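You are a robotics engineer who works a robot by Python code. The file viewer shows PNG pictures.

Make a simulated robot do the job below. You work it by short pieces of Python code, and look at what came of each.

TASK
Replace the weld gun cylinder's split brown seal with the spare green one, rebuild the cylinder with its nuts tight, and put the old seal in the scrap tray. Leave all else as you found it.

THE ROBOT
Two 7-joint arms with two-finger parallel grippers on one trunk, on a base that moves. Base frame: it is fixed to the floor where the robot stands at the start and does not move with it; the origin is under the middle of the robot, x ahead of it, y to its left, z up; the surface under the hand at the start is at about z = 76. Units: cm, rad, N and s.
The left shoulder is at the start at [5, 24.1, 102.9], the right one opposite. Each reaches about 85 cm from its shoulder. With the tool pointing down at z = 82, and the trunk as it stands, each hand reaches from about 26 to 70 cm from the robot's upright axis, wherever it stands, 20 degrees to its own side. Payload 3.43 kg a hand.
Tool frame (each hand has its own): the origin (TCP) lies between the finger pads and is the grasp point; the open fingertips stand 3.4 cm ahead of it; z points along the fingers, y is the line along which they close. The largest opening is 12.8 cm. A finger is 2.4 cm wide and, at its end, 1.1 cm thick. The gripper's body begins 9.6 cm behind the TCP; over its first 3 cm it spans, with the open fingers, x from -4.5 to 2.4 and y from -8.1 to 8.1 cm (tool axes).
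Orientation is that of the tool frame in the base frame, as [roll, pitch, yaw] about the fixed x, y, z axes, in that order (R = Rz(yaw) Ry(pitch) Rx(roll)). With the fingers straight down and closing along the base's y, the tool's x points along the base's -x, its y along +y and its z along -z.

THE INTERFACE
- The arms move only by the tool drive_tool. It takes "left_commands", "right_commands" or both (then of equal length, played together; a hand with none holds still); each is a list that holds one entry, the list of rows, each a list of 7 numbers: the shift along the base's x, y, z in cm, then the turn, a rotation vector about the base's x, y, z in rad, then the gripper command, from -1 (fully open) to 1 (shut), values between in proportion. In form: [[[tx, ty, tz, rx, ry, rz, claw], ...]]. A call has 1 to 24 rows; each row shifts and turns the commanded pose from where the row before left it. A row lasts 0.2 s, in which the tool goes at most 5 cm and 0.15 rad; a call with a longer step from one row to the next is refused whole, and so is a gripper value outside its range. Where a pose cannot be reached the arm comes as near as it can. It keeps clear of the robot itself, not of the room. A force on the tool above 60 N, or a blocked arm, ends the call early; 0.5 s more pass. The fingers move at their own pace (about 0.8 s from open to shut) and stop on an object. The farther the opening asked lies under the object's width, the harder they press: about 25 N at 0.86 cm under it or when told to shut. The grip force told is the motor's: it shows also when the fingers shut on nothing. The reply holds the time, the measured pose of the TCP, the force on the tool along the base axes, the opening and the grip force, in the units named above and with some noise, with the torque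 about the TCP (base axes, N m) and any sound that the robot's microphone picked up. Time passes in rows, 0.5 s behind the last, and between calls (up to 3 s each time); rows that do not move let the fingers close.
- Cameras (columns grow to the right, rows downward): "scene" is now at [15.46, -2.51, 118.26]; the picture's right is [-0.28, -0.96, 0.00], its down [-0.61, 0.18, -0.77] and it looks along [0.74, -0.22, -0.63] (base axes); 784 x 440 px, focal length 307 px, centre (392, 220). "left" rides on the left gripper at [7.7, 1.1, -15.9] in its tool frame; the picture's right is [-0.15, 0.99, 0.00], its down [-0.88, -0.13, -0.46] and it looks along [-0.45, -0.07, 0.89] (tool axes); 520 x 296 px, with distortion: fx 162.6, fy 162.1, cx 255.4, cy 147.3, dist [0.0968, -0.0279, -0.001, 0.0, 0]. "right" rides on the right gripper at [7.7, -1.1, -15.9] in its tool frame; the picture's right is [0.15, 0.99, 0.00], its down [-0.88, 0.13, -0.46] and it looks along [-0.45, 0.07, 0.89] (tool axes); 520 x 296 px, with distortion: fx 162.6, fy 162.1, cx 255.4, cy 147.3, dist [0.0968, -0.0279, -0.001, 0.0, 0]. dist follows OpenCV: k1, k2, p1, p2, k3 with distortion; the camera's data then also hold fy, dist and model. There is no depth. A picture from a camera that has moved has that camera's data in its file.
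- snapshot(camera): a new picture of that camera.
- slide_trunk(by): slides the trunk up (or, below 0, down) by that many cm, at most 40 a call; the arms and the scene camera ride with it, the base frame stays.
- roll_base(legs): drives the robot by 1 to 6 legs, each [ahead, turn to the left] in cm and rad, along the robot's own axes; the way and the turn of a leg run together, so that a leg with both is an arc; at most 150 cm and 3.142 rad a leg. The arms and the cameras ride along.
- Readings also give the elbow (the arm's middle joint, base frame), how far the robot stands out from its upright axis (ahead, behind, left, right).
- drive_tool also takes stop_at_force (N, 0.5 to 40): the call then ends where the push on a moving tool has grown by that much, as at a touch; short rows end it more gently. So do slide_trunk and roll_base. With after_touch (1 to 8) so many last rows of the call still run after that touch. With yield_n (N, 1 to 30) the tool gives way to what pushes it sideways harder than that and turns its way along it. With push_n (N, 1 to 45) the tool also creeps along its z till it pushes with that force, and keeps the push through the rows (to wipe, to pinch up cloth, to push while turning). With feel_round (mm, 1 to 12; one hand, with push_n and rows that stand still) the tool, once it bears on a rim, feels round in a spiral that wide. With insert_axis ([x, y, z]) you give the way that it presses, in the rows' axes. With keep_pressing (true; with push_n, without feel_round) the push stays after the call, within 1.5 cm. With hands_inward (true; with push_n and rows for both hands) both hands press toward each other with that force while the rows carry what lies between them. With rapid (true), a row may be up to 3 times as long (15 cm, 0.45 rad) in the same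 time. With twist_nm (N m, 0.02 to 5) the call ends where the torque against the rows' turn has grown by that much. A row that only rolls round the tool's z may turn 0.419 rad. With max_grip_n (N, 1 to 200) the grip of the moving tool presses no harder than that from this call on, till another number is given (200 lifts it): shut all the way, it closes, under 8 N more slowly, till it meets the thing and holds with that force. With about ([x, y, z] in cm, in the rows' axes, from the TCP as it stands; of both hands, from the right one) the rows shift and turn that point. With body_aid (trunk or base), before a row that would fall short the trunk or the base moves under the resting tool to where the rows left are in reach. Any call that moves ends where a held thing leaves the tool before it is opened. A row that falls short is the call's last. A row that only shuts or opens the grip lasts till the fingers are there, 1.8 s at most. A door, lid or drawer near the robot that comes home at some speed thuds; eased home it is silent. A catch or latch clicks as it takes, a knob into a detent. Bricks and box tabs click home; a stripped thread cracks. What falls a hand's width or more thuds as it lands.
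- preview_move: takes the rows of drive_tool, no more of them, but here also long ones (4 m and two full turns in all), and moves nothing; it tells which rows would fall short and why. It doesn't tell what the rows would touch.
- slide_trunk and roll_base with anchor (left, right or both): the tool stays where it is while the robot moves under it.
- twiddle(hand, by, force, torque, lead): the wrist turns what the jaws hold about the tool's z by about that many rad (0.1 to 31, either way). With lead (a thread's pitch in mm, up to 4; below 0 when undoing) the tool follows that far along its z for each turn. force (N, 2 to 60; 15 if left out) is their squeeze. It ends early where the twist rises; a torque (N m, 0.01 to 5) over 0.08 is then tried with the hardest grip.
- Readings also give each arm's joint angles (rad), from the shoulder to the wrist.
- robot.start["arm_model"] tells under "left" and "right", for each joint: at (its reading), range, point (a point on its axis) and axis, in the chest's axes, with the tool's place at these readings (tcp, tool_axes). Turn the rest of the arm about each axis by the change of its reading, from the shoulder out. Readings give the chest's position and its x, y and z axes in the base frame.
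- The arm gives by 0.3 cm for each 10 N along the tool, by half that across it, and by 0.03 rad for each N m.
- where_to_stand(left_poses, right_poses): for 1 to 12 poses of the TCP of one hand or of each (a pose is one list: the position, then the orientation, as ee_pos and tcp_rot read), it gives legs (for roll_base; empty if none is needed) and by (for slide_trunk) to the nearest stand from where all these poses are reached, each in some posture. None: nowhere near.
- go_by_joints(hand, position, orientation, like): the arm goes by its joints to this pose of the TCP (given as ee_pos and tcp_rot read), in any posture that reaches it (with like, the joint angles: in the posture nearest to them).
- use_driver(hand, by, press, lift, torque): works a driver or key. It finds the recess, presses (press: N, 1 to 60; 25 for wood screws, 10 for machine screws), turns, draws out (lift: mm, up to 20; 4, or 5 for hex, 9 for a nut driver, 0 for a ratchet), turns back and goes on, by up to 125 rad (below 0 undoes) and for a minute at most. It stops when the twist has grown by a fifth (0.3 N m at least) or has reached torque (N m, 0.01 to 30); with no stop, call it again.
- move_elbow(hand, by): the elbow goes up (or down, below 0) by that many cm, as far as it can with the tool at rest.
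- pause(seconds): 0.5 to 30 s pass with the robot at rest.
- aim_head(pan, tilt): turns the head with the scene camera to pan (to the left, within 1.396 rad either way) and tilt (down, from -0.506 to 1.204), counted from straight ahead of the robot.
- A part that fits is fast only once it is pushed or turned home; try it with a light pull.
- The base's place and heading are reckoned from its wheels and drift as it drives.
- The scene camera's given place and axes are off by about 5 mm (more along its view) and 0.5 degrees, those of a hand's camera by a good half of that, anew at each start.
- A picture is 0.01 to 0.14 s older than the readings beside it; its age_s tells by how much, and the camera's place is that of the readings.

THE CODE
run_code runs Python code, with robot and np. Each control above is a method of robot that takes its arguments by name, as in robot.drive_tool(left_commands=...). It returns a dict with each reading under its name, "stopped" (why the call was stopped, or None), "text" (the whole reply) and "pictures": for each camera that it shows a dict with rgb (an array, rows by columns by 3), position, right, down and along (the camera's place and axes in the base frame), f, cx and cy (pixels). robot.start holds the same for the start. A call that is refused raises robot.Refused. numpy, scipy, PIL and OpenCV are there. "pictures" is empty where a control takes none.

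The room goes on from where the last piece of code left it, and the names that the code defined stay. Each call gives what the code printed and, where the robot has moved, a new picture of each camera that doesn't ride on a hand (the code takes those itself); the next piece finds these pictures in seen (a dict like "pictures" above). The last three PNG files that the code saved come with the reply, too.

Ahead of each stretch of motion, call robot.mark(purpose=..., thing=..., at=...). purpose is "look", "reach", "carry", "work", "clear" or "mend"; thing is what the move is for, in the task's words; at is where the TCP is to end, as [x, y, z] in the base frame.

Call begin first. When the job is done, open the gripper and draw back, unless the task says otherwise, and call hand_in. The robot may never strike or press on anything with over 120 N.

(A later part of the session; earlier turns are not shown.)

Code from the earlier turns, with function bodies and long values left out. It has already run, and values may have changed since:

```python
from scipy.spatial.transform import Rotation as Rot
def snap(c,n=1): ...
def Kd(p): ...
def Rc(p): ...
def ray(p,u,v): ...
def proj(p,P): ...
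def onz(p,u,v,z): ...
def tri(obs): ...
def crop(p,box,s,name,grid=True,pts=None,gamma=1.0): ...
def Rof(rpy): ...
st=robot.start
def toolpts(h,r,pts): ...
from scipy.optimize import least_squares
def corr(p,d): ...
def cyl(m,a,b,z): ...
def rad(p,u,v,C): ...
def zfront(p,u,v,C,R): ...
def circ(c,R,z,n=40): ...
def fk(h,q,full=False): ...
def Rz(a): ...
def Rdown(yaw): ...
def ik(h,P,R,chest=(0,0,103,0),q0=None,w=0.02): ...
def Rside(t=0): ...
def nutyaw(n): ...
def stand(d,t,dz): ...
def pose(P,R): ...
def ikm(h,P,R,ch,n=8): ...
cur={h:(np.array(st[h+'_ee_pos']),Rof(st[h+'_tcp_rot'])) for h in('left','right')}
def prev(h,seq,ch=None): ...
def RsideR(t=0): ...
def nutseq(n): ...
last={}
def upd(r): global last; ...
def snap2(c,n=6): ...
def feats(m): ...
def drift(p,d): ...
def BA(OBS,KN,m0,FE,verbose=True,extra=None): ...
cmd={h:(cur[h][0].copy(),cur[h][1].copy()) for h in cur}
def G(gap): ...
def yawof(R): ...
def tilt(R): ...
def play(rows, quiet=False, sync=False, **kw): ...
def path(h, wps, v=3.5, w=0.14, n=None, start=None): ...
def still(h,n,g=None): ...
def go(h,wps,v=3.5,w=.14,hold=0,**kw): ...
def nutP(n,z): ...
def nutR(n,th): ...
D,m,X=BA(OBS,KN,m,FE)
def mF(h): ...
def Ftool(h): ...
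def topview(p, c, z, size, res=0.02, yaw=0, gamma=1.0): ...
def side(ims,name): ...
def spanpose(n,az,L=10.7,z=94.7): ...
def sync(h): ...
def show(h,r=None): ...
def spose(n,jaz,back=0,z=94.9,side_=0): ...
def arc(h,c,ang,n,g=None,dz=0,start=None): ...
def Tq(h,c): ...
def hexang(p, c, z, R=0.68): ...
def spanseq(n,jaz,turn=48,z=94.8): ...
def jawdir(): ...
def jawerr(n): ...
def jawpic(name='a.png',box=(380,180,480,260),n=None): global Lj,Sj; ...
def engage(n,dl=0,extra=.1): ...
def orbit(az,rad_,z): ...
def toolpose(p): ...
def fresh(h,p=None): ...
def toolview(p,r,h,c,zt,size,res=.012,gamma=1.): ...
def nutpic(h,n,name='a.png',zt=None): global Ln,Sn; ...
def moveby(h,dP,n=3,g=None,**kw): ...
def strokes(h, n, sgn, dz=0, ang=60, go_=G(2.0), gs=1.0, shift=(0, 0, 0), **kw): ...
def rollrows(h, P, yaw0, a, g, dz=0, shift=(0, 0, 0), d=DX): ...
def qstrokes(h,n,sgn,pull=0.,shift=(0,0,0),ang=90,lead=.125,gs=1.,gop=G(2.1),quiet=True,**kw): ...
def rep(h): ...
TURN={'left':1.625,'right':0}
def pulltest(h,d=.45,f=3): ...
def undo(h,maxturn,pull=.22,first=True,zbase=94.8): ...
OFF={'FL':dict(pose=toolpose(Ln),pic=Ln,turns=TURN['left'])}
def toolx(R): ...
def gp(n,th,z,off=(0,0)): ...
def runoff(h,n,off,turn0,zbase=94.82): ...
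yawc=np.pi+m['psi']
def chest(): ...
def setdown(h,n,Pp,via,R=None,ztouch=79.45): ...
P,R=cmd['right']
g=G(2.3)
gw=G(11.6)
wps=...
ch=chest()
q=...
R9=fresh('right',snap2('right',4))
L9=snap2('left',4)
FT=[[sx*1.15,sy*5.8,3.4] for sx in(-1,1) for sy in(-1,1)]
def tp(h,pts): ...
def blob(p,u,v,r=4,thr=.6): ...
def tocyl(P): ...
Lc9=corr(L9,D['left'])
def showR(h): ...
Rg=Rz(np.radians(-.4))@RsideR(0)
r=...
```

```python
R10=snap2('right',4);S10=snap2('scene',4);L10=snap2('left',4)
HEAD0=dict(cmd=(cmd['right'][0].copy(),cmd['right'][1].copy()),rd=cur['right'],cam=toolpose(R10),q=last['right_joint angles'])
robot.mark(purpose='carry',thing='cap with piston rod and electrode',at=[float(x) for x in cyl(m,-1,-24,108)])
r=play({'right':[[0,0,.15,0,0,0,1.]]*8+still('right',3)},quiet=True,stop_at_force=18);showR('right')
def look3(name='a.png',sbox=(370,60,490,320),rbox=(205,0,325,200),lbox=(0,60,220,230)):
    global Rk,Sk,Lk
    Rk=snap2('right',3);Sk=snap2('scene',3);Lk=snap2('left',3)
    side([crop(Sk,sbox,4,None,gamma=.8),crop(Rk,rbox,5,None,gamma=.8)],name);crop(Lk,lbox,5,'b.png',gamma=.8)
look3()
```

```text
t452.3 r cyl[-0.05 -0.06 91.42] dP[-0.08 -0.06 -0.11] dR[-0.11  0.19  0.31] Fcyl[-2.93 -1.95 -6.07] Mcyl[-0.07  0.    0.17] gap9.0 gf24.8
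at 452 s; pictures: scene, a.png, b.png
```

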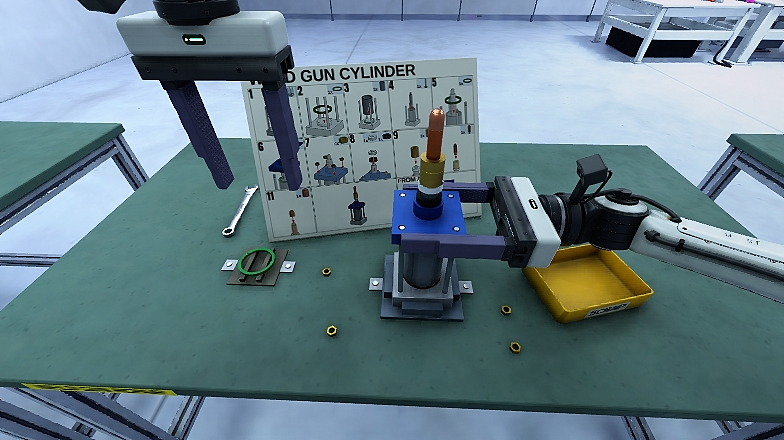

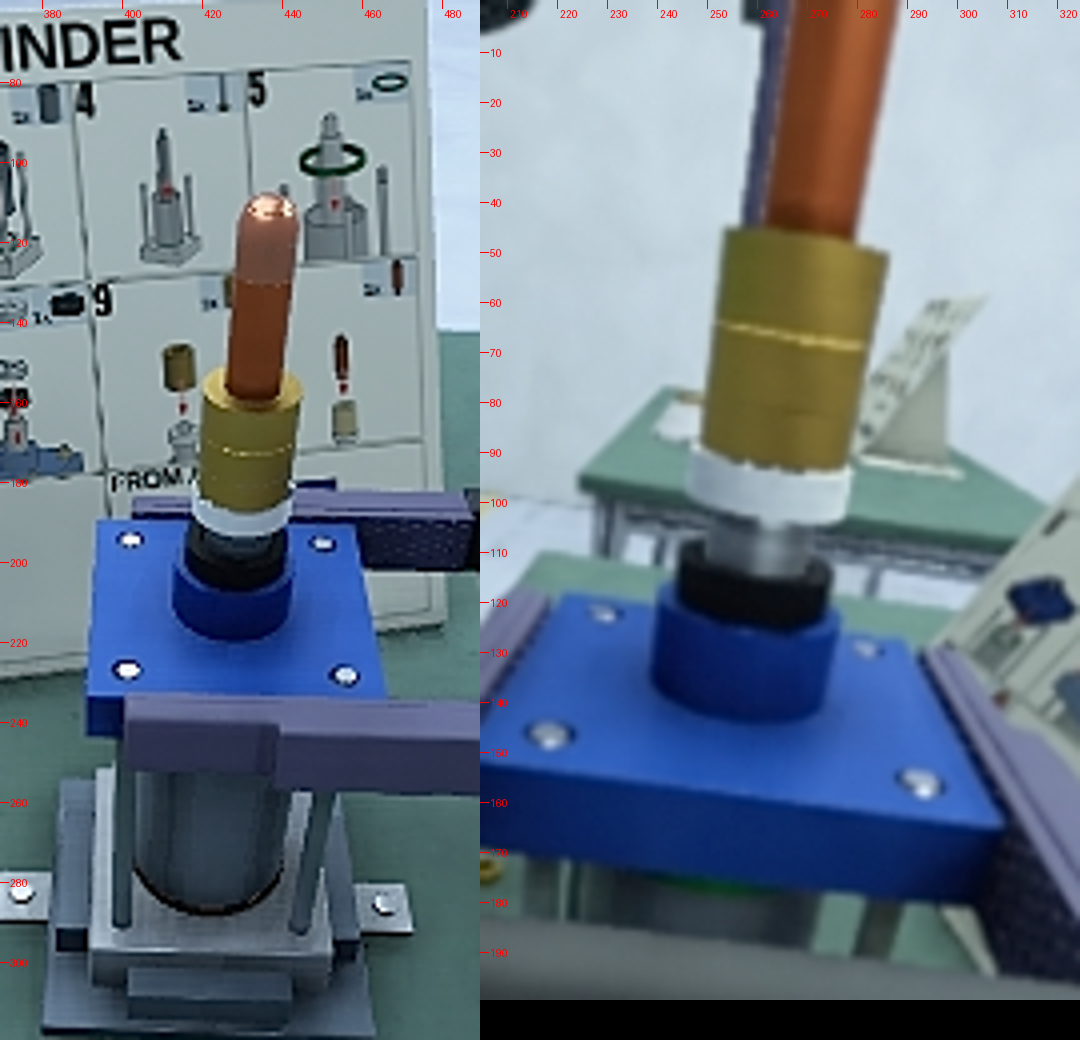

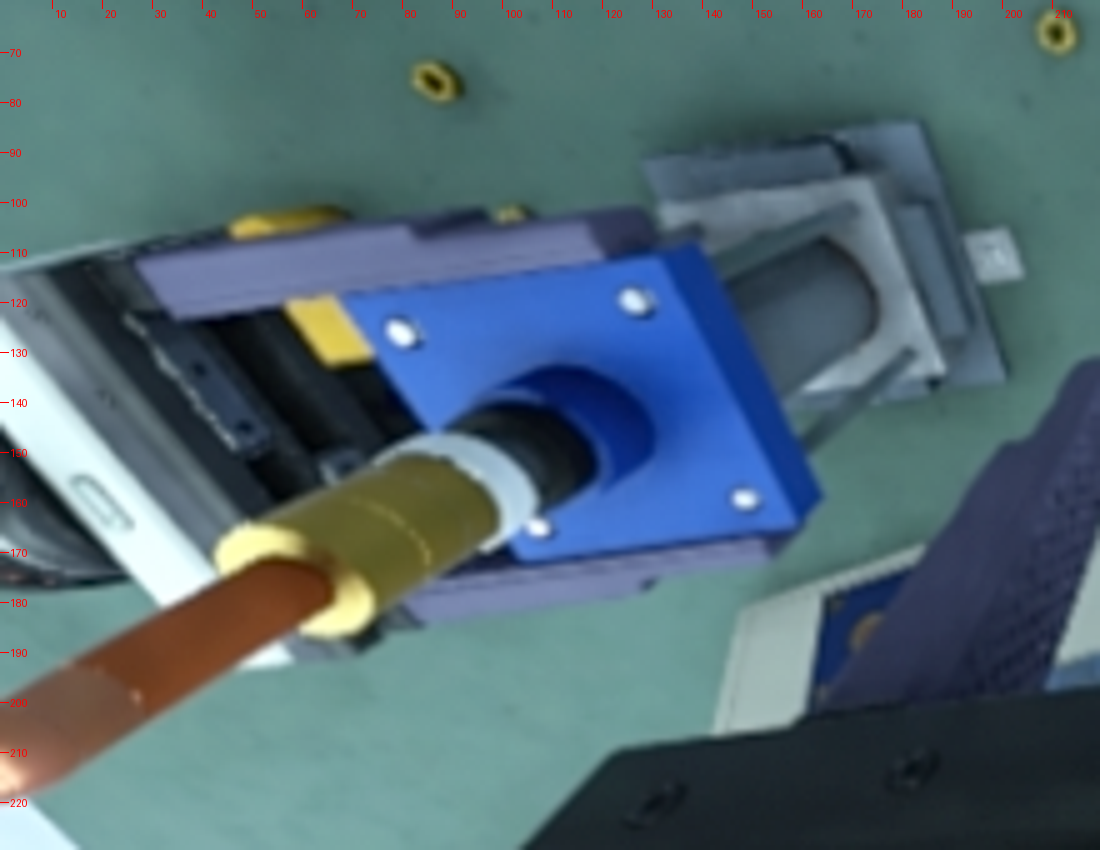

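```python
def cv(a,b,z=0): return Rz(m['psi'])@np.array([a,b,z])
rows=[list(cv(-.04,-.03,.2))+[0,0,.001,1.]]*2+[[0,0,.2,0,0,0,1.]]*9+still('right',3)
r=play({'right':rows},quiet=True,stop_at_force=16);showR('right')
look3()
```

```text
t455.3 r cyl[ 0.08  0.09 93.44] dP[ 0.13  0.15 -0.29] dR[ 0.04  0.27 -0.09] Fcyl[ -0.08  -0.11 -11.98] Mcyl[-0.04  0.01  0.02] gap9.0 gf25.0
at 455 s; pictures: scene, a.png, b.png
```

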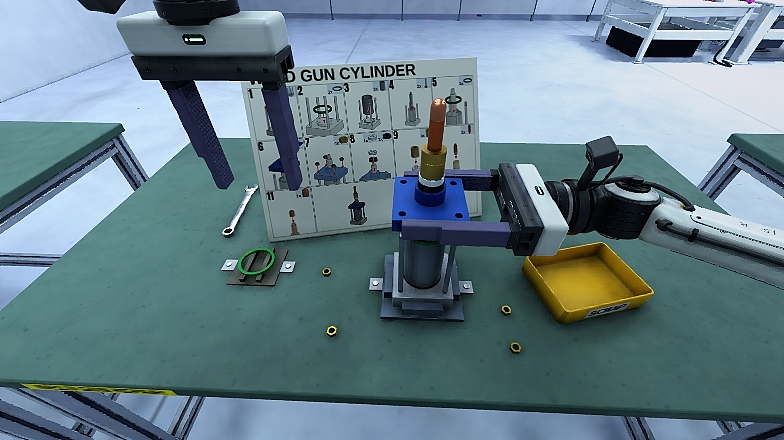

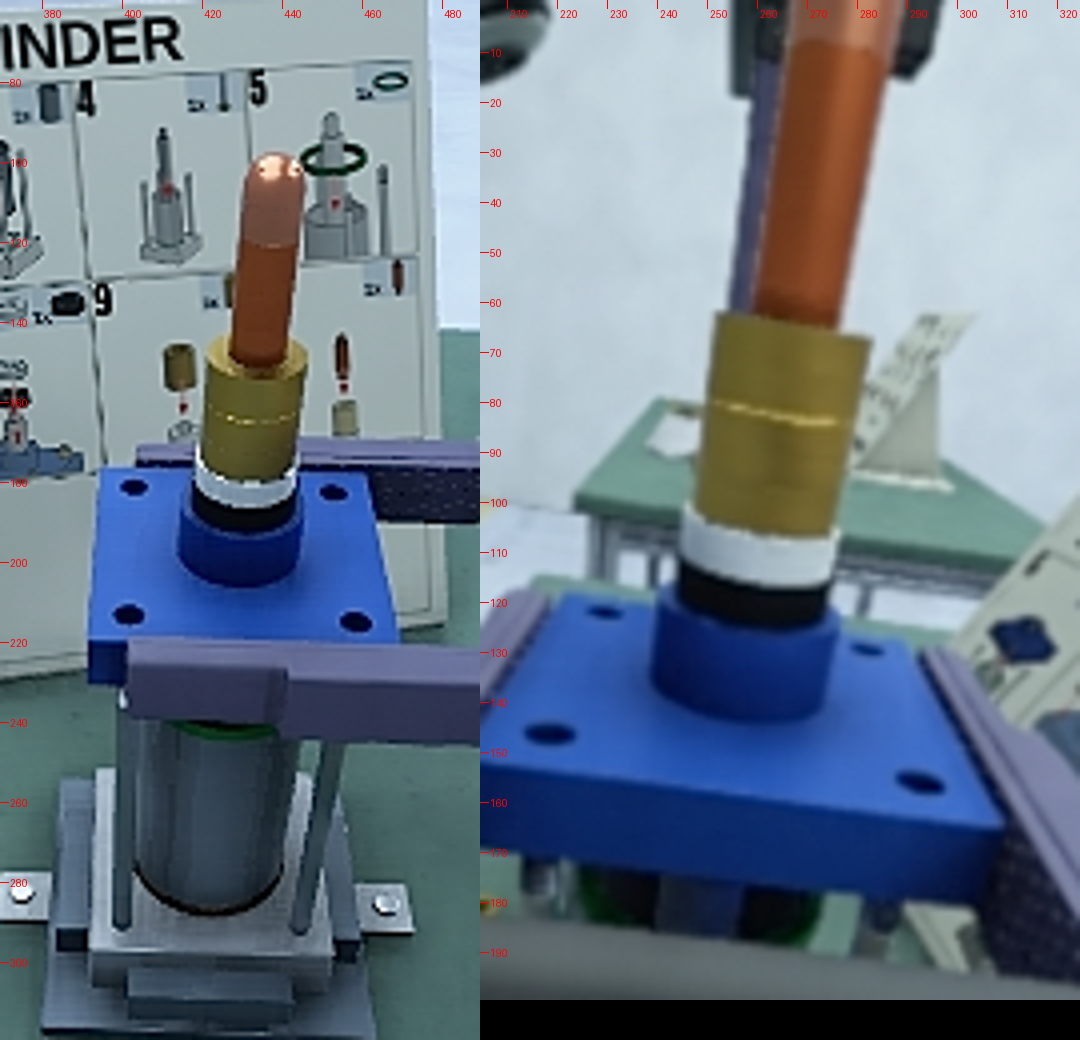

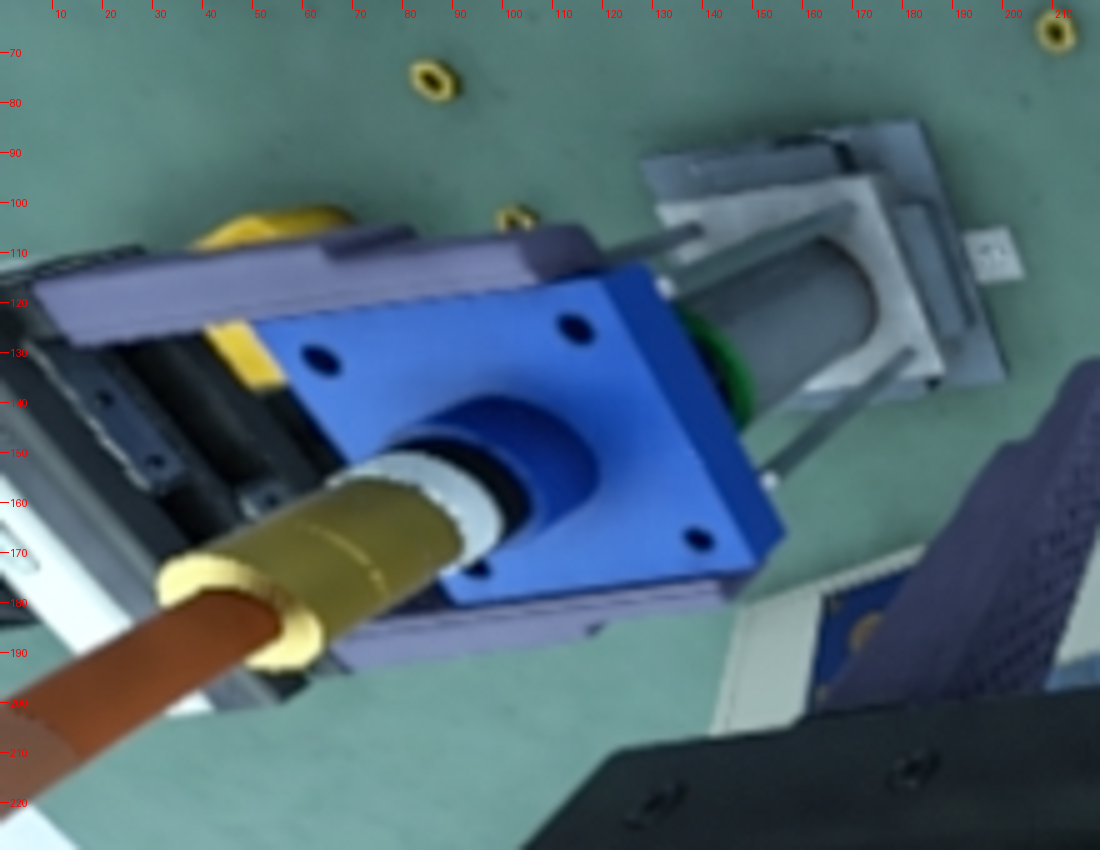

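```python
HEAD1=dict(cmd=(cmd['right'][0].copy(),cmd['right'][1].copy()),rd=cur['right'],cam=toolpose(Rk),pic=Rk)
r=play({'right':[[0,0,.45,0,0,0,1.]]*12+still('right',3)},quiet=True,stop_at_force=6);showR('right')
look3(sbox=(370,30,490,320),lbox=(40,70,220,200));print(tocyl(toolpose(Rk)[0]))
```

```text
t458.5 r cyl[ 0.08 -0.03 98.89] dP[ 0.13  0.03 -0.24] dR[ 0.03  0.22 -0.15] Fcyl[  0.31   0.19 -11.92] Mcyl[ 0.01  0.01 -0.02] gap9.0 gf25.1  
[-0.01  0.02 99.19]
at 459 s; pictures: scene, a.png, b.png
```

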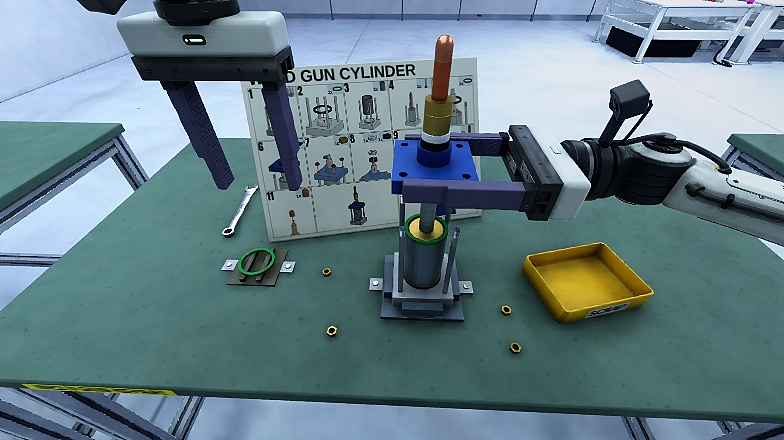

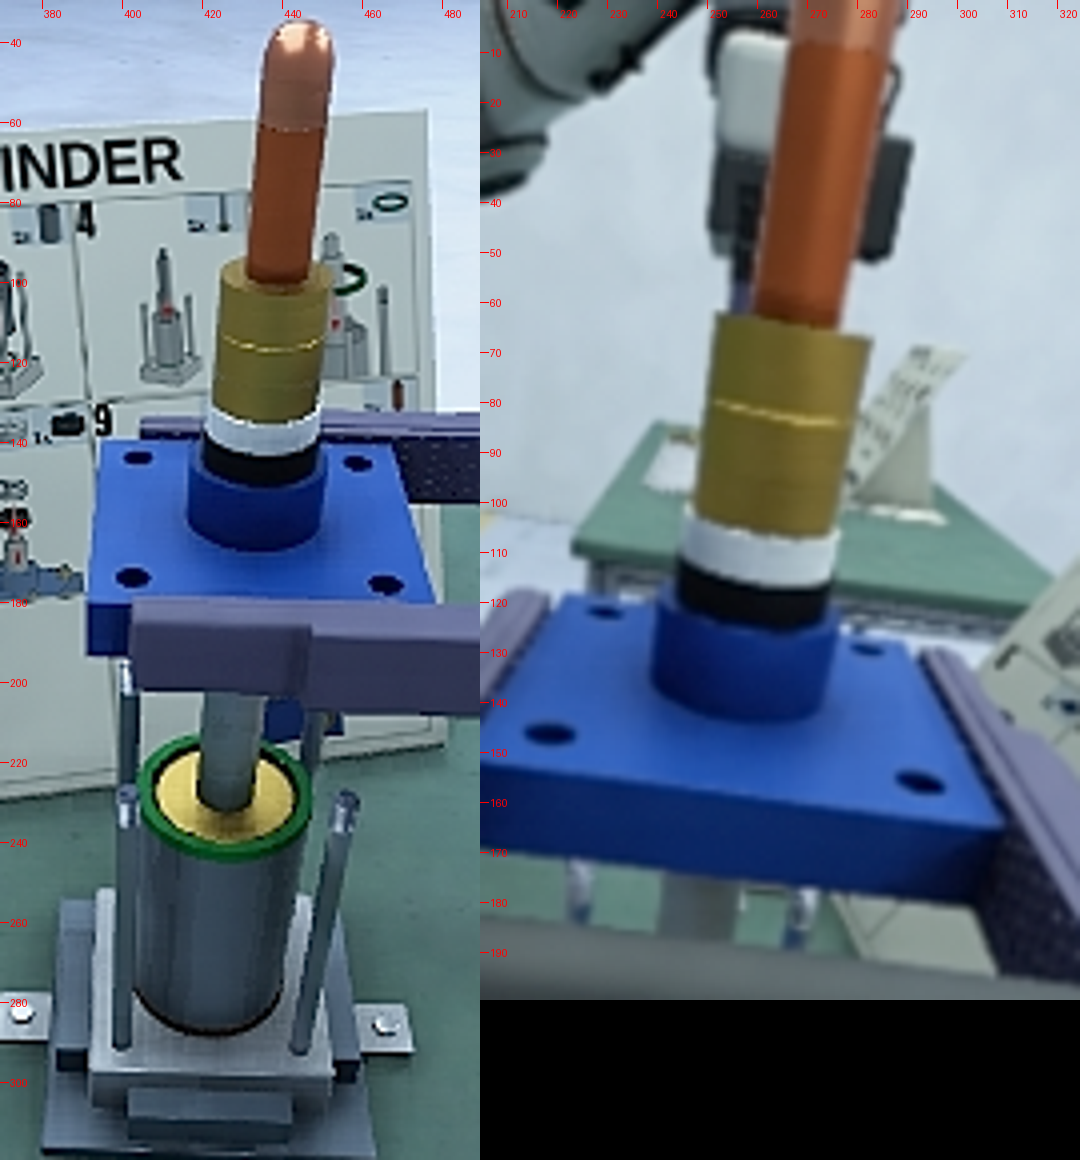

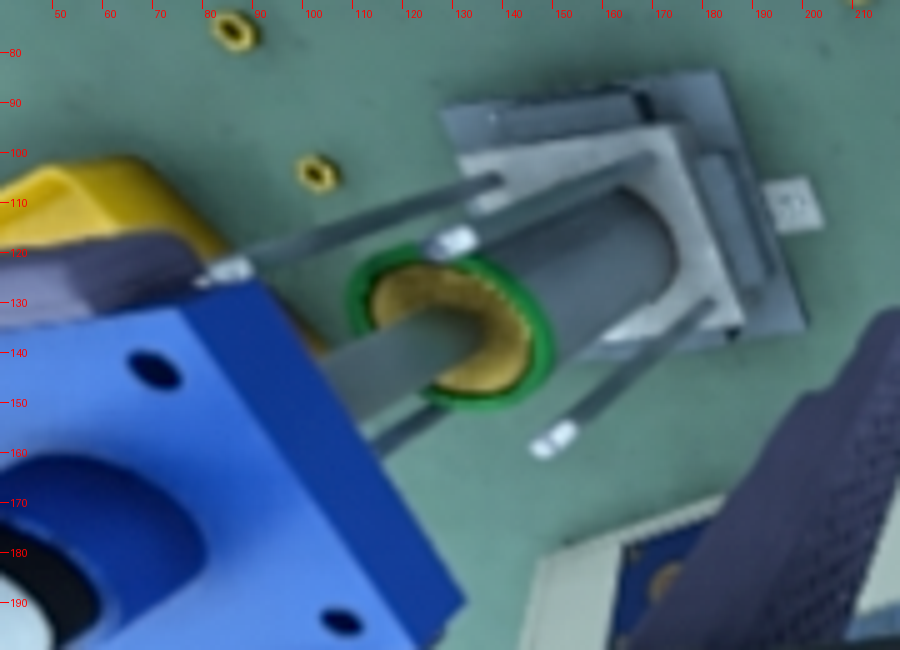

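```python
HEAD2=dict(cmd=(cmd['right'][0].copy(),cmd['right'][1].copy()),rd=cur['right'],cam=toolpose(Rk),S=Sk,L=Lk)
r=play({'right':[[0,0,.2,0,0,0,1.]]*12+still('right',3)},quiet=True,stop_at_force=4);showR('right')
def look2(sbox=(385,185,470,265),lbox=(75,105,165,170)):
    global Rk,Sk,Lk
    Rk=snap2('right',2);Sk=snap2('scene',4);Lk=snap2('left',4)
    side([crop(Sk,sbox,9,None,gamma=.8),crop(Lk,lbox,9,None,gamma=.8)],'a.png');print('right cam pose',tocyl(toolpose(Rk)[0]))
look2()
```

```text
t461.7 r cyl[  0.18   0.06 101.35] dP[ 0.23  0.12 -0.18] dR[ 0.03  0.21 -0.04] Fcyl[ -0.01   0.21 -11.83] Mcyl[-0.03 -0.03 -0.01] gap9.0 gf25.3  
right cam pose [ -0.1   -0.07 101.42]
at 462 s; pictures: scene, a.png
```

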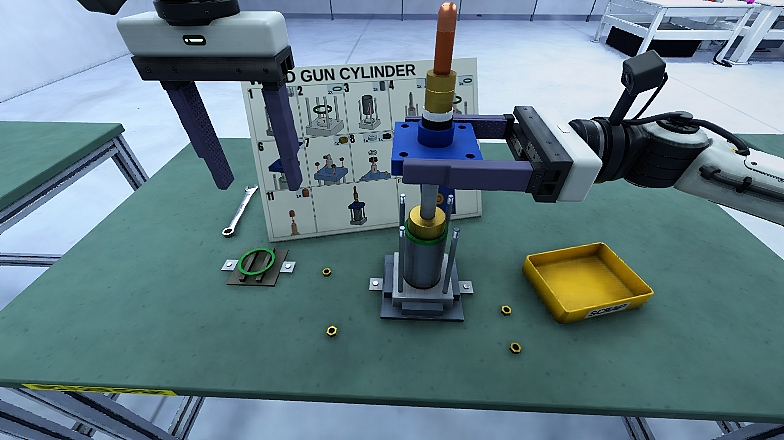

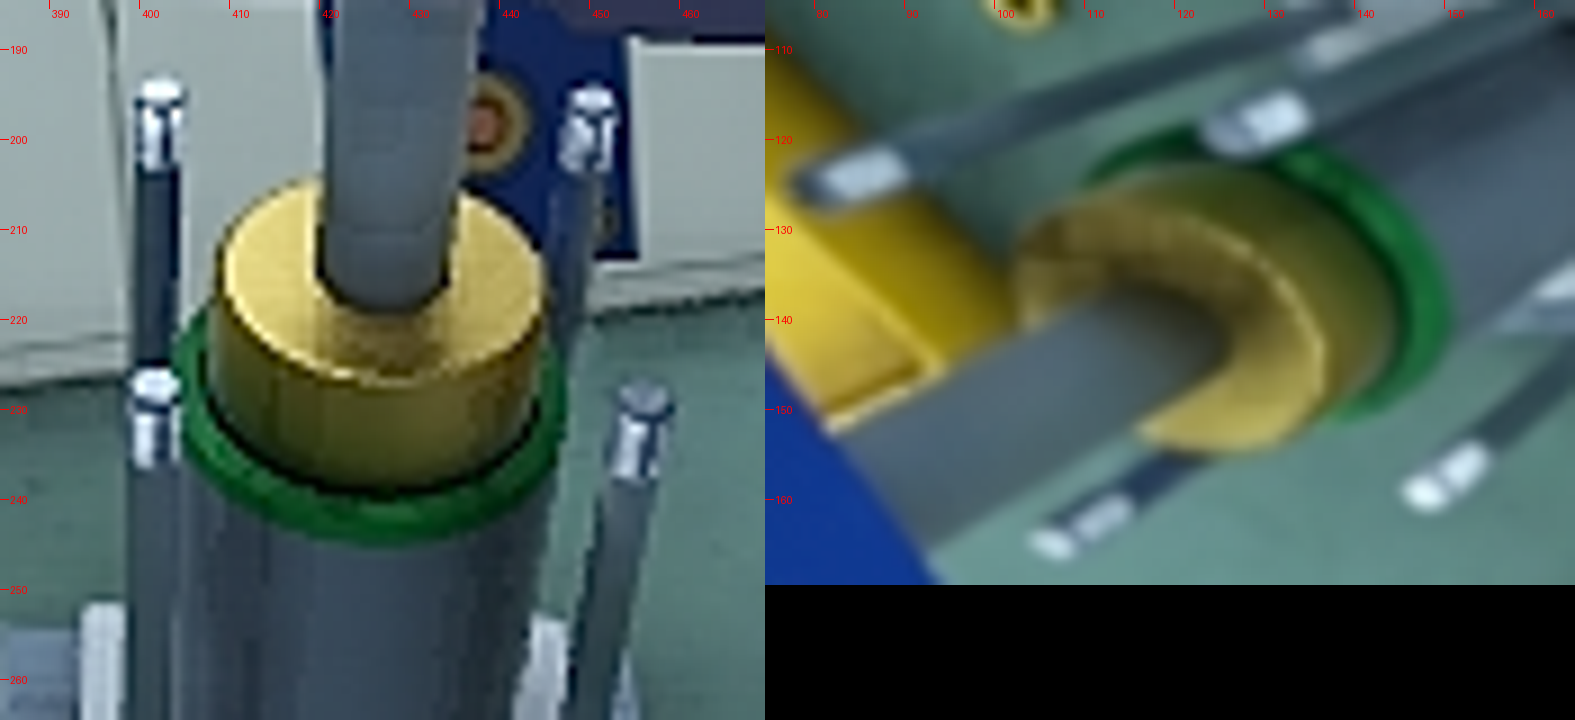

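```python
HEAD3=dict(cmd=(cmd['right'][0].copy(),cmd['right'][1].copy()),rd=cur['right'],cam=toolpose(Rk),S=Sk,L=Lk,R=Rk)
P,R=cmd['right']
r=go('right',[(P+[0,0,1.2],R,1.),(P+[0,0,4.2],R,1.),(P+cv(0,-4,5),R,1.),(P+cv(-.5,-20,5),R,1.)],v=2.2,hold=2,quiet=True);showR('right')
look2(lbox=(75,90,185,170))
Rk=snap2('right',3)
side([crop(p,(205,60,325,200),6,None) for p in (HEAD1['pic'],Rk)],'b.png')
```

```text
t465.5 r cyl[ -0.65 -19.87 106.49] dP[-0.1   0.19 -0.04] dR[0.03 0.16 0.02] Fcyl[  0.18   0.05 -12.18] Mcyl[-0.01  0.01 -0.03] gap9.0 gf25.1  
right cam pose [ -0.65 -19.93 106.61]
at 466 s; pictures: scene, a.png, b.png
```

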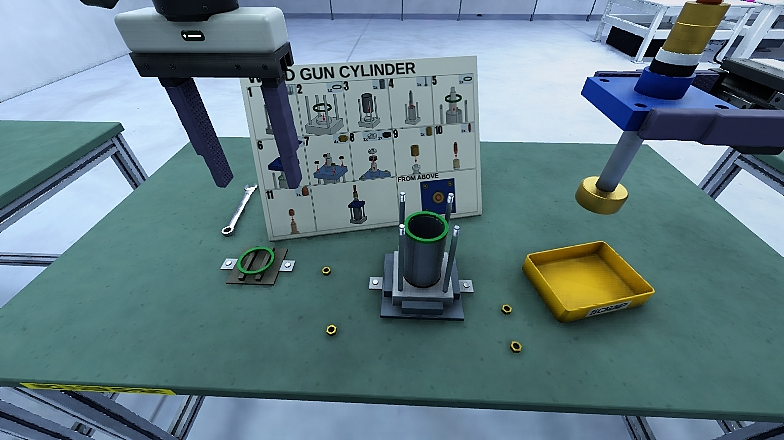

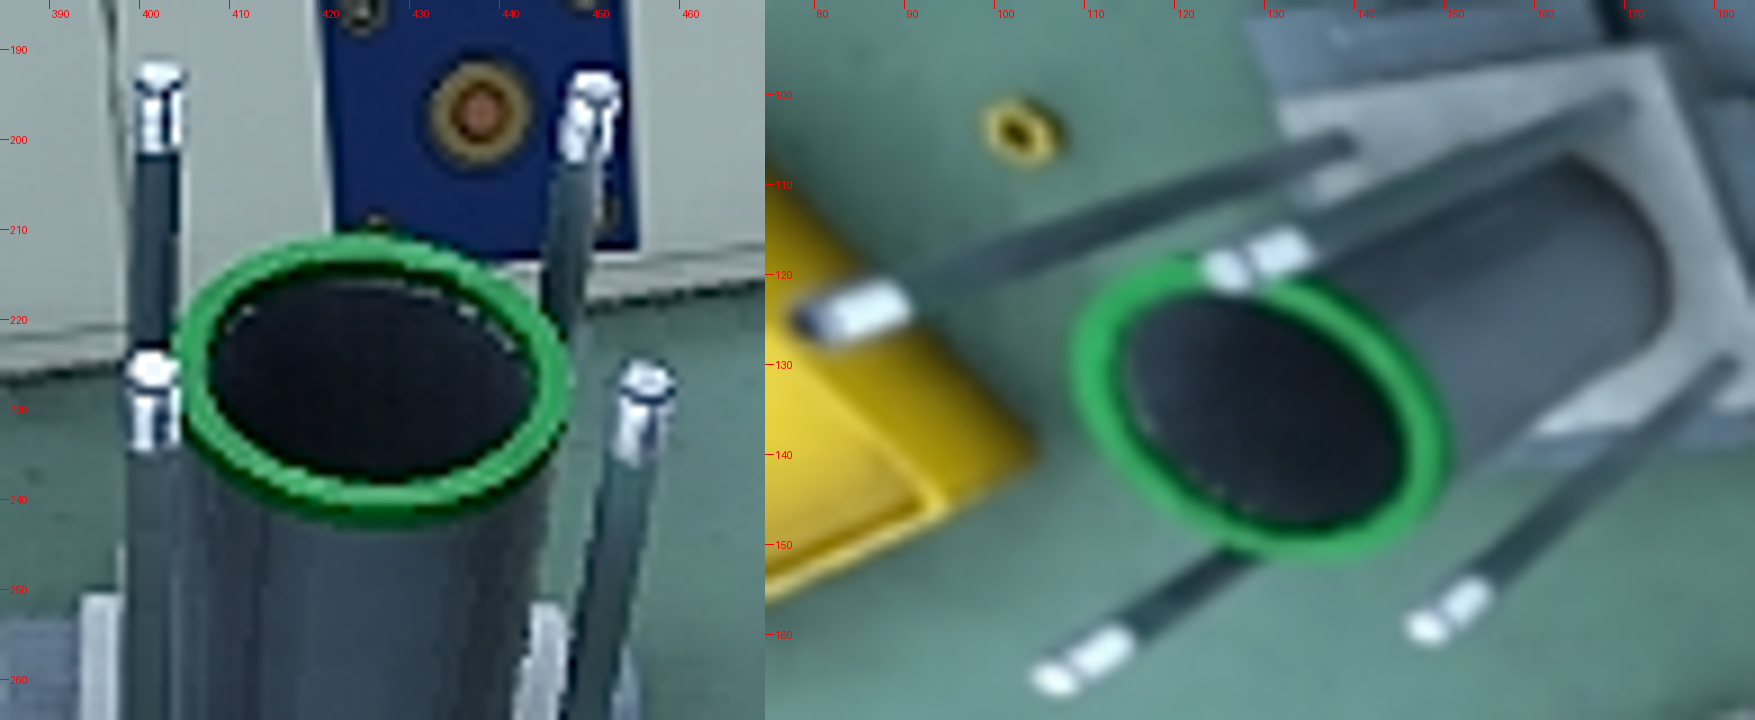

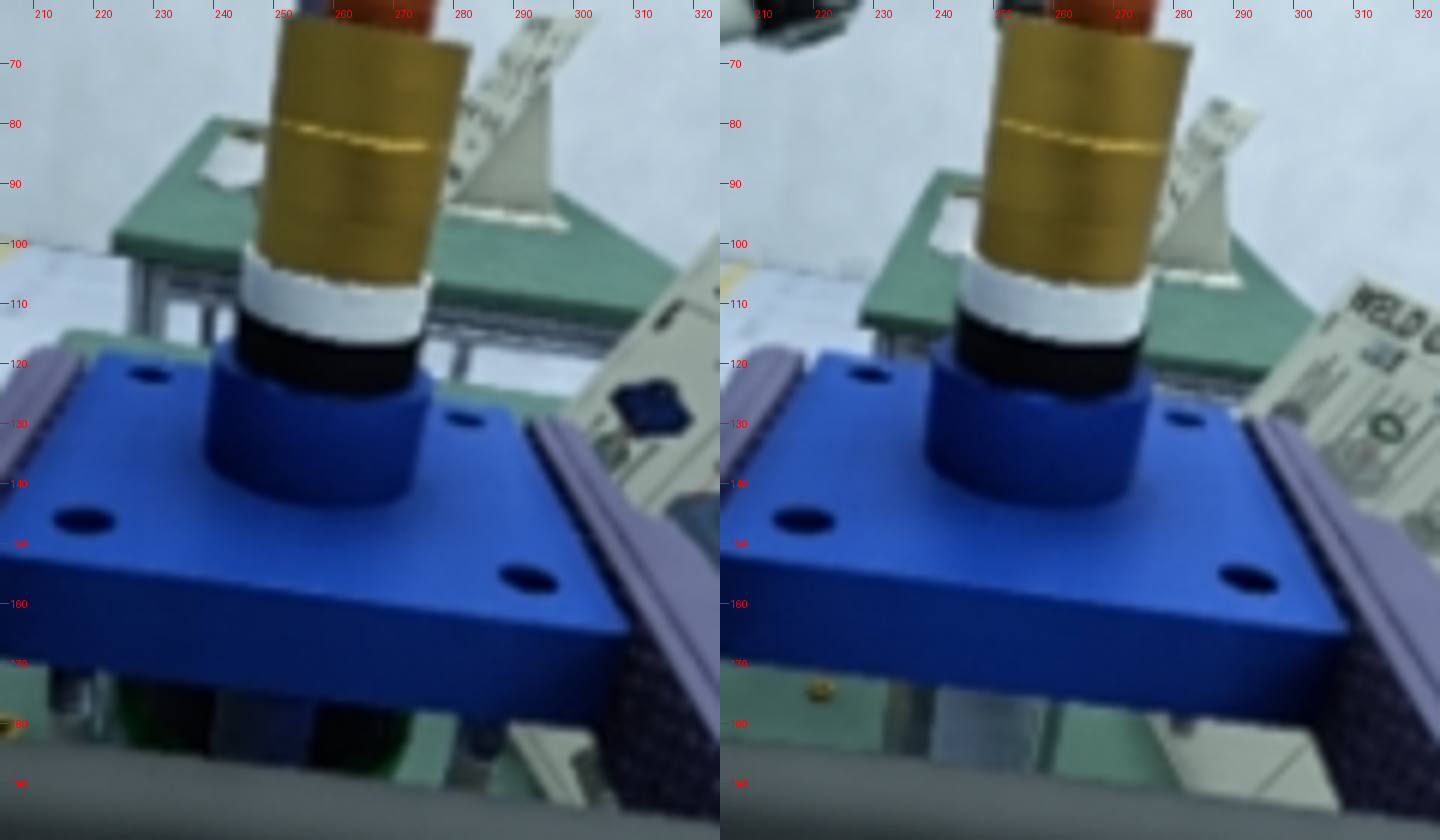

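```python
from scipy.ndimage import map_coordinates
S11=snap2('scene',10);L11=snap2('left',8);Sc=corr(S11,D['scene']);Lc=corr(L11,D['left'])
def sample(p,P):
    uv=proj(p,P);return np.stack([map_coordinates(p['rgb'][...,k].astype(float),[uv[:,1],uv[:,0]],order=1) for k in range(3)],-1)
def greenness(c): return c[...,1]-(c[...,0]+c[...,2])/2
def ringfit(p,c,z,fn=greenness,rr=(2.0,3.6),skip=None):
    c=np.array(c[:2],float)
    for it in range(3):
        r=np.arange(*rr,.02);pts=[];wd=[]
        for a in np.radians(np.arange(0,360,6)):
            v=fn(sample(p,np.c_[c[0]+r*np.cos(a),c[1]+r*np.sin(a),np.full(len(r),z)]));b0=np.percentile(v,25)
            if v.max()-b0<12: continue
            w=np.clip(v-(b0+.5*(v.max()-b0)),0,None);rm=(w*r).sum()/w.sum();pts.append(c+rm*np.array([np.cos(a),np.sin(a)]));wd.append((w>0).sum()*.02)
        pts=np.array(pts);s=least_squares(lambda x:np.hypot(*(pts-x[:2]).T)-x[2],[*c,2.8],loss='soft_l1',f_scale=.03);c=s.x[:2]
    return np.r_[c,z],round(s.x[2],3),round(np.median(wd),2),len(pts),round(np.std(s.fun),3)
for z in(89.2,89.4,89.6):
    a=ringfit(Sc,cyl(m,0,0,0),z);b_=ringfit(Lc,cyl(m,0,0,0),z);print(tocyl(a[0]),a[1:],tocyl(b_[0]),b_[1:])
C=np.array([m['cx'],m['cy']])
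for v in (227,228,246,250,255,262):
    print(v,[int(x) for x in S11['rgb'][v,438:452,1]],[int(x) for x in S11['rgb'][v,438:452,0]])
crop(S11,(425,205,460,290),14,'a.png',gamma=.7,pts=proj(Sc,np.r_[circ(C,3.0,89.3,90),circ(C,3.0,87,90),circ(C,3.0,84,90)]))
```

```text
[ 0.02  0.03 89.2 ] (np.float64(2.748), np.float64(0.54), 60, np.float64(0.025)) [-0.11 -0.02 89.2 ] (np.float64(2.749), np.float64(0.64), 59, np.float64(0.104))
[-0.2   0.05 89.4 ] (np.float64(2.729), np.float64(0.52), 60, np.float64(0.025)) [-0.17  0.15 89.4 ] (np.float64(2.728), np.float64(0.64), 59, np.float64(0.105))
[-0.42  0.08 89.6 ] (np.float64(2.71), np.float64(0.52), 60, np.float64(0.025)) [-0.23  0.33 89.6 ] (np.float64(2.706), np.float64(0.64), 59, np.float64(0.107))
227 [15, 20, 24, 21, 29, 41, 66, 142, 140, 131, 145, 95, 99, 95] [10, 13, 18, 14, 18, 15, 6, 46, 30, 36, 82, 54, 65, 61]
228 [16, 19, 22, 23, 26, 37, 52, 150, 140, 134, 110, 96, 98, 100] [11, 13, 15, 16, 16, 12, 0, 53, 30, 38, 45, 54, 63, 66]
246 [30, 30, 29, 38, 36, 39, 64, 100, 102, 101, 101, 102, 48, 46] [20, 20, 19, 28, 25, 27, 45, 73, 69, 66, 68, 72, 26, 28]
250 [27, 28, 32, 30, 40, 49, 66, 107, 100, 102, 114, 66, 33, 50] [17, 18, 22, 20, 29, 35, 46, 78, 66, 67, 82, 42, 15, 33]
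255 [29, 30, 29, 38, 44, 25, 192, 162, 172, 168, 102, 23, 45, 46] [20, 21, 19, 28, 32, 9, 174, 143, 152, 148, 83, 6, 30, 30]
262 [33, 39, 40, 42, 128, 144, 131, 139, 165, 49, 30, 47, 47, 47] [23, 28, 28, 27, 112, 127, 113, 122, 148, 33, 15, 31, 29, 28]
at 466 s; pictures: a.png
```

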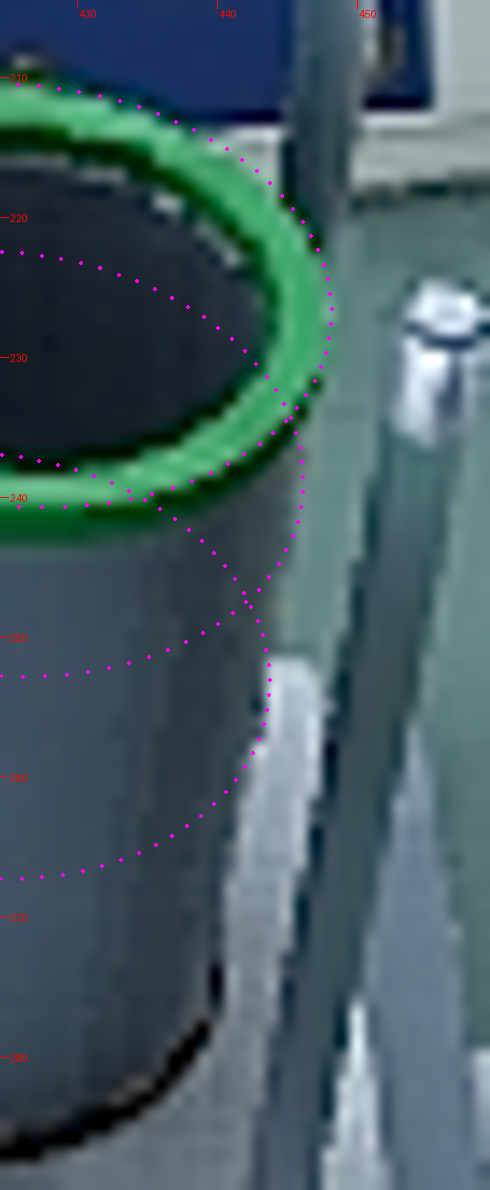

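```python
Rb=Rdown(yawc);g=G(7.6)
print(prev('left',[(cyl(m,0,0,97),Rb),(cyl(m,0,0,87.5),Rb),(cyl(m,0,0,101.3),Rb),(cyl(m,-9,22,101),Rb),(cyl(m,-9,22,83.5),Rb)])['text'])
robot.mark(purpose='reach',thing='barrel',at=[float(x) for x in cyl(m,0,0,87.5)])
r=go('left',[(cyl(m,0,5,98.5),Rb,g),(cyl(m,0,.4,97.3),Rb,g),(cyl(m,0,0,94.5),Rb,g)],v=3,quiet=True);showR('left')
La=fresh('left',snap2('left',4));print(tocyl(cur['left'][0]))
a=ringfit(corr(La,D['left']),cyl(m,0,0,0),89.2);print(tocyl(a[0]),a[1:])
topview(corr(La,D['left']),cyl(m,0,0,0),89.2,(12,14),.014,m['psi']).save('a.png')
```

```text
every row is in reach
t468.5 l cyl[-0.11  0.09 94.67] dP[-0.11  0.09  0.17] dR[-0.32  0.11  0.06] Fcyl[ 0.44  0.73 -0.4 ] Mcyl[-0.01 -0.    0.01] gap7.65 gf0.1  
[ 0.02 -0.05 94.76]
[ 0.04 -0.01 89.2 ] (np.float64(2.755), np.float64(0.58), 60, np.float64(0.017))
at 469 s; pictures: scene, a.png
```

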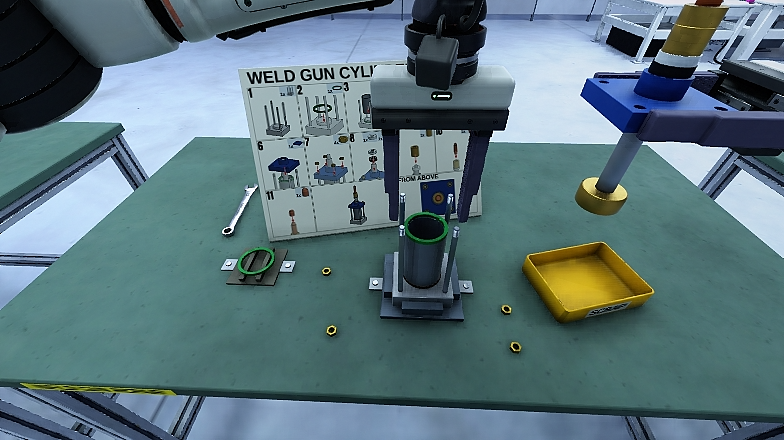

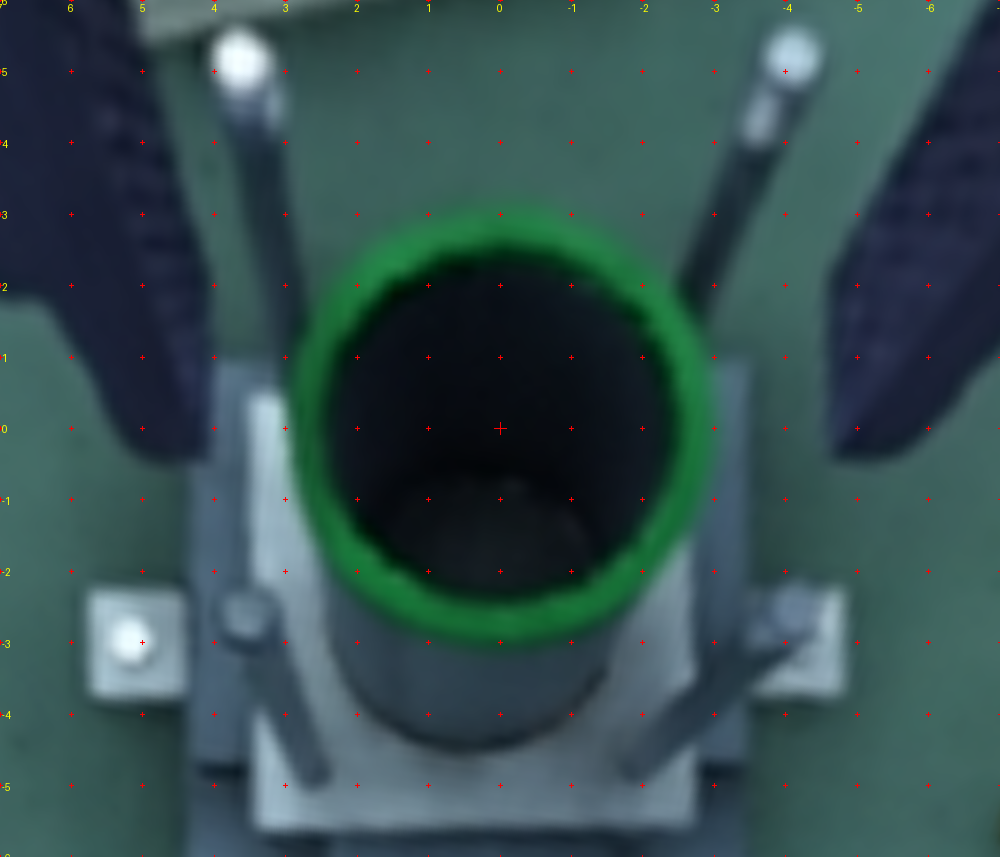

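```python
e=cyl(m,0.02,0,87.6)-cur['left'][0]
r=go('left',[(cmd['left'][0]+e,Rb,G(6.9))],v=2,quiet=True,stop_at_force=5);showR('left')
if not r['stopped']:
    r=play({'left':[[0,0,0,0,0,0,G(6.2)]]+still('left',4,1.)},quiet=True);showR('left')
    La=snap2('left',4);BAR0=dict(cmd=(cmd['left'][0].copy(),cmd['left'][1].copy()),rd=cur['left'],cam=toolpose(La),pic=La);print(tocyl(BAR0['cam'][0]))
    a=ringfit(corr(La,D['left']),cyl(m,0,0,0),89.2);print(tocyl(a[0]),a[1:])
    robot.mark(purpose='carry',thing='barrel with the upper seal',at=[float(x) for x in cyl(m,-9,22,83.8)])
    r=play({'left':[[0,0,.25,0,0,0,1.]]*6+still('left',3)},quiet=True,stop_at_force=15);showR('left')
    Sk=snap2('scene',3);Lk=snap2('left',3)
    side([crop(Sk,(375,195,475,320),8,None,gamma=.7),crop(Lk,(205,90,305,200),8,None,gamma=.7)],'a.png')
```

```text
t471.8 l cyl[-0.03 -0.02 87.39] dP[-0.03 -0.08  0.05] dR[-0.03  0.46  0.06] Fcyl[-0.36  0.63  0.1 ] Mcyl[-0.01 -0.01  0.  ] gap6.96 gf0.0  
t473.2 l cyl[-0.02  0.16 87.44] dP[-0.03  0.1   0.1 ] dR[-0.15  0.23 -0.  ] Fcyl[-0.24  0.52  0.44] Mcyl[0.01 0.04 0.04] gap5.86 gf25.3  
[-0.07  0.11 87.61]
[ 0.06  0.06 89.2 ] (np.float64(2.787), np.float64(0.56), 60, np.float64(0.032))
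t475.2 l cyl[-0.04 -0.03 89.  ] dP[-0.04 -0.09  0.16] dR[-0.26  0.23  0.  ] Fcyl[-0.18 -0.05 -0.24] Mcyl[-0.01  0.04  0.03] gap5.86 gf24.8
at 475 s; pictures: scene, a.png
```

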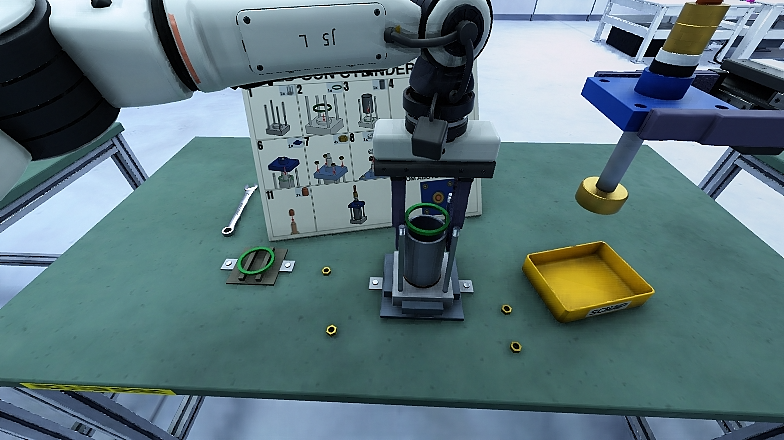

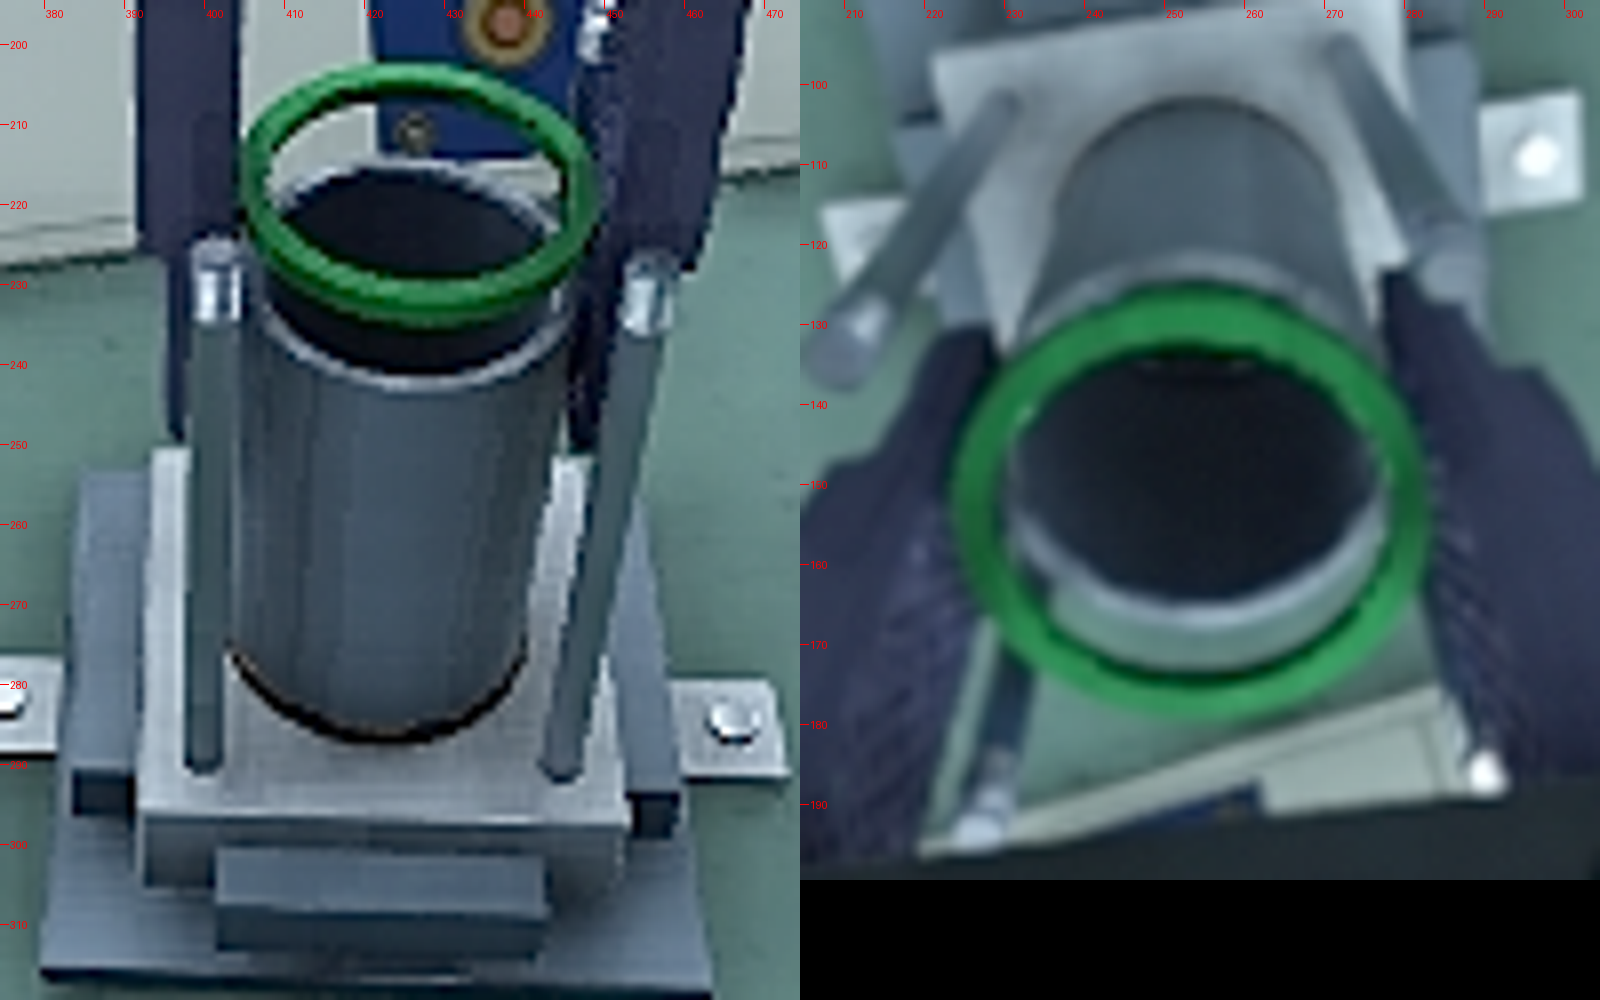

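```python
Sc=corr(Sk,D['scene']);Lc=corr(Lk,D['left'])
print([zfront(Sc,426,v,C,2.9) for v in (243,)],[zfront(Sc,426,v,C,2.5) for v in (241.3,)],zfront(Sc,424.5,213.7,C,-2.9))
print([zfront(Sc,426,v,C,3.0) for v in (231.5,235.2)])
for z in(90.6,90.8,91.0):
    a=ringfit(Sc,cyl(m,0,0,0),z);b_=ringfit(Lc,cyl(m,0,0,0),z);print(tocyl(a[0]),a[1:],tocyl(b_[0]),b_[1:])
print(tocyl(toolpose(Lk)[0]))
side([crop(Sk,(395,195,460,255),12,None,gamma=.7,pts=proj(Sc,np.r_[circ(C,2.9,88.85,60),circ(C,2.5,88.85,60)])),crop(Lk,(220,115,290,185),11,None,gamma=.7,pts=proj(Lc,np.r_[circ(C,2.9,88.85,60),circ(C,2.5,88.85,60)]))],'a.png')
```

```text
[np.float64(88.84)] [np.float64(88.74)] 88.82
[np.float64(90.98), np.float64(90.34)]
[ 0.19 -0.04 90.6 ] (np.float64(2.764), np.float64(0.58), 60, np.float64(0.043)) [ 0.04  0.07 90.6 ] (np.float64(2.794), np.float64(0.56), 60, np.float64(0.038))
[-0.03 -0.01 90.8 ] (np.float64(2.743), np.float64(0.58), 60, np.float64(0.043)) [-0.08  0.09 90.8 ] (np.float64(2.755), np.float64(0.56), 60, np.float64(0.038))
[-0.26  0.01 91.  ] (np.float64(2.723), np.float64(0.57), 60, np.float64(0.043)) [-0.19  0.11 91.  ] (np.float64(2.716), np.float64(0.54), 60, np.float64(0.037))
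[-0.12  0.12 89.06]
at 475 s; pictures: a.png
```

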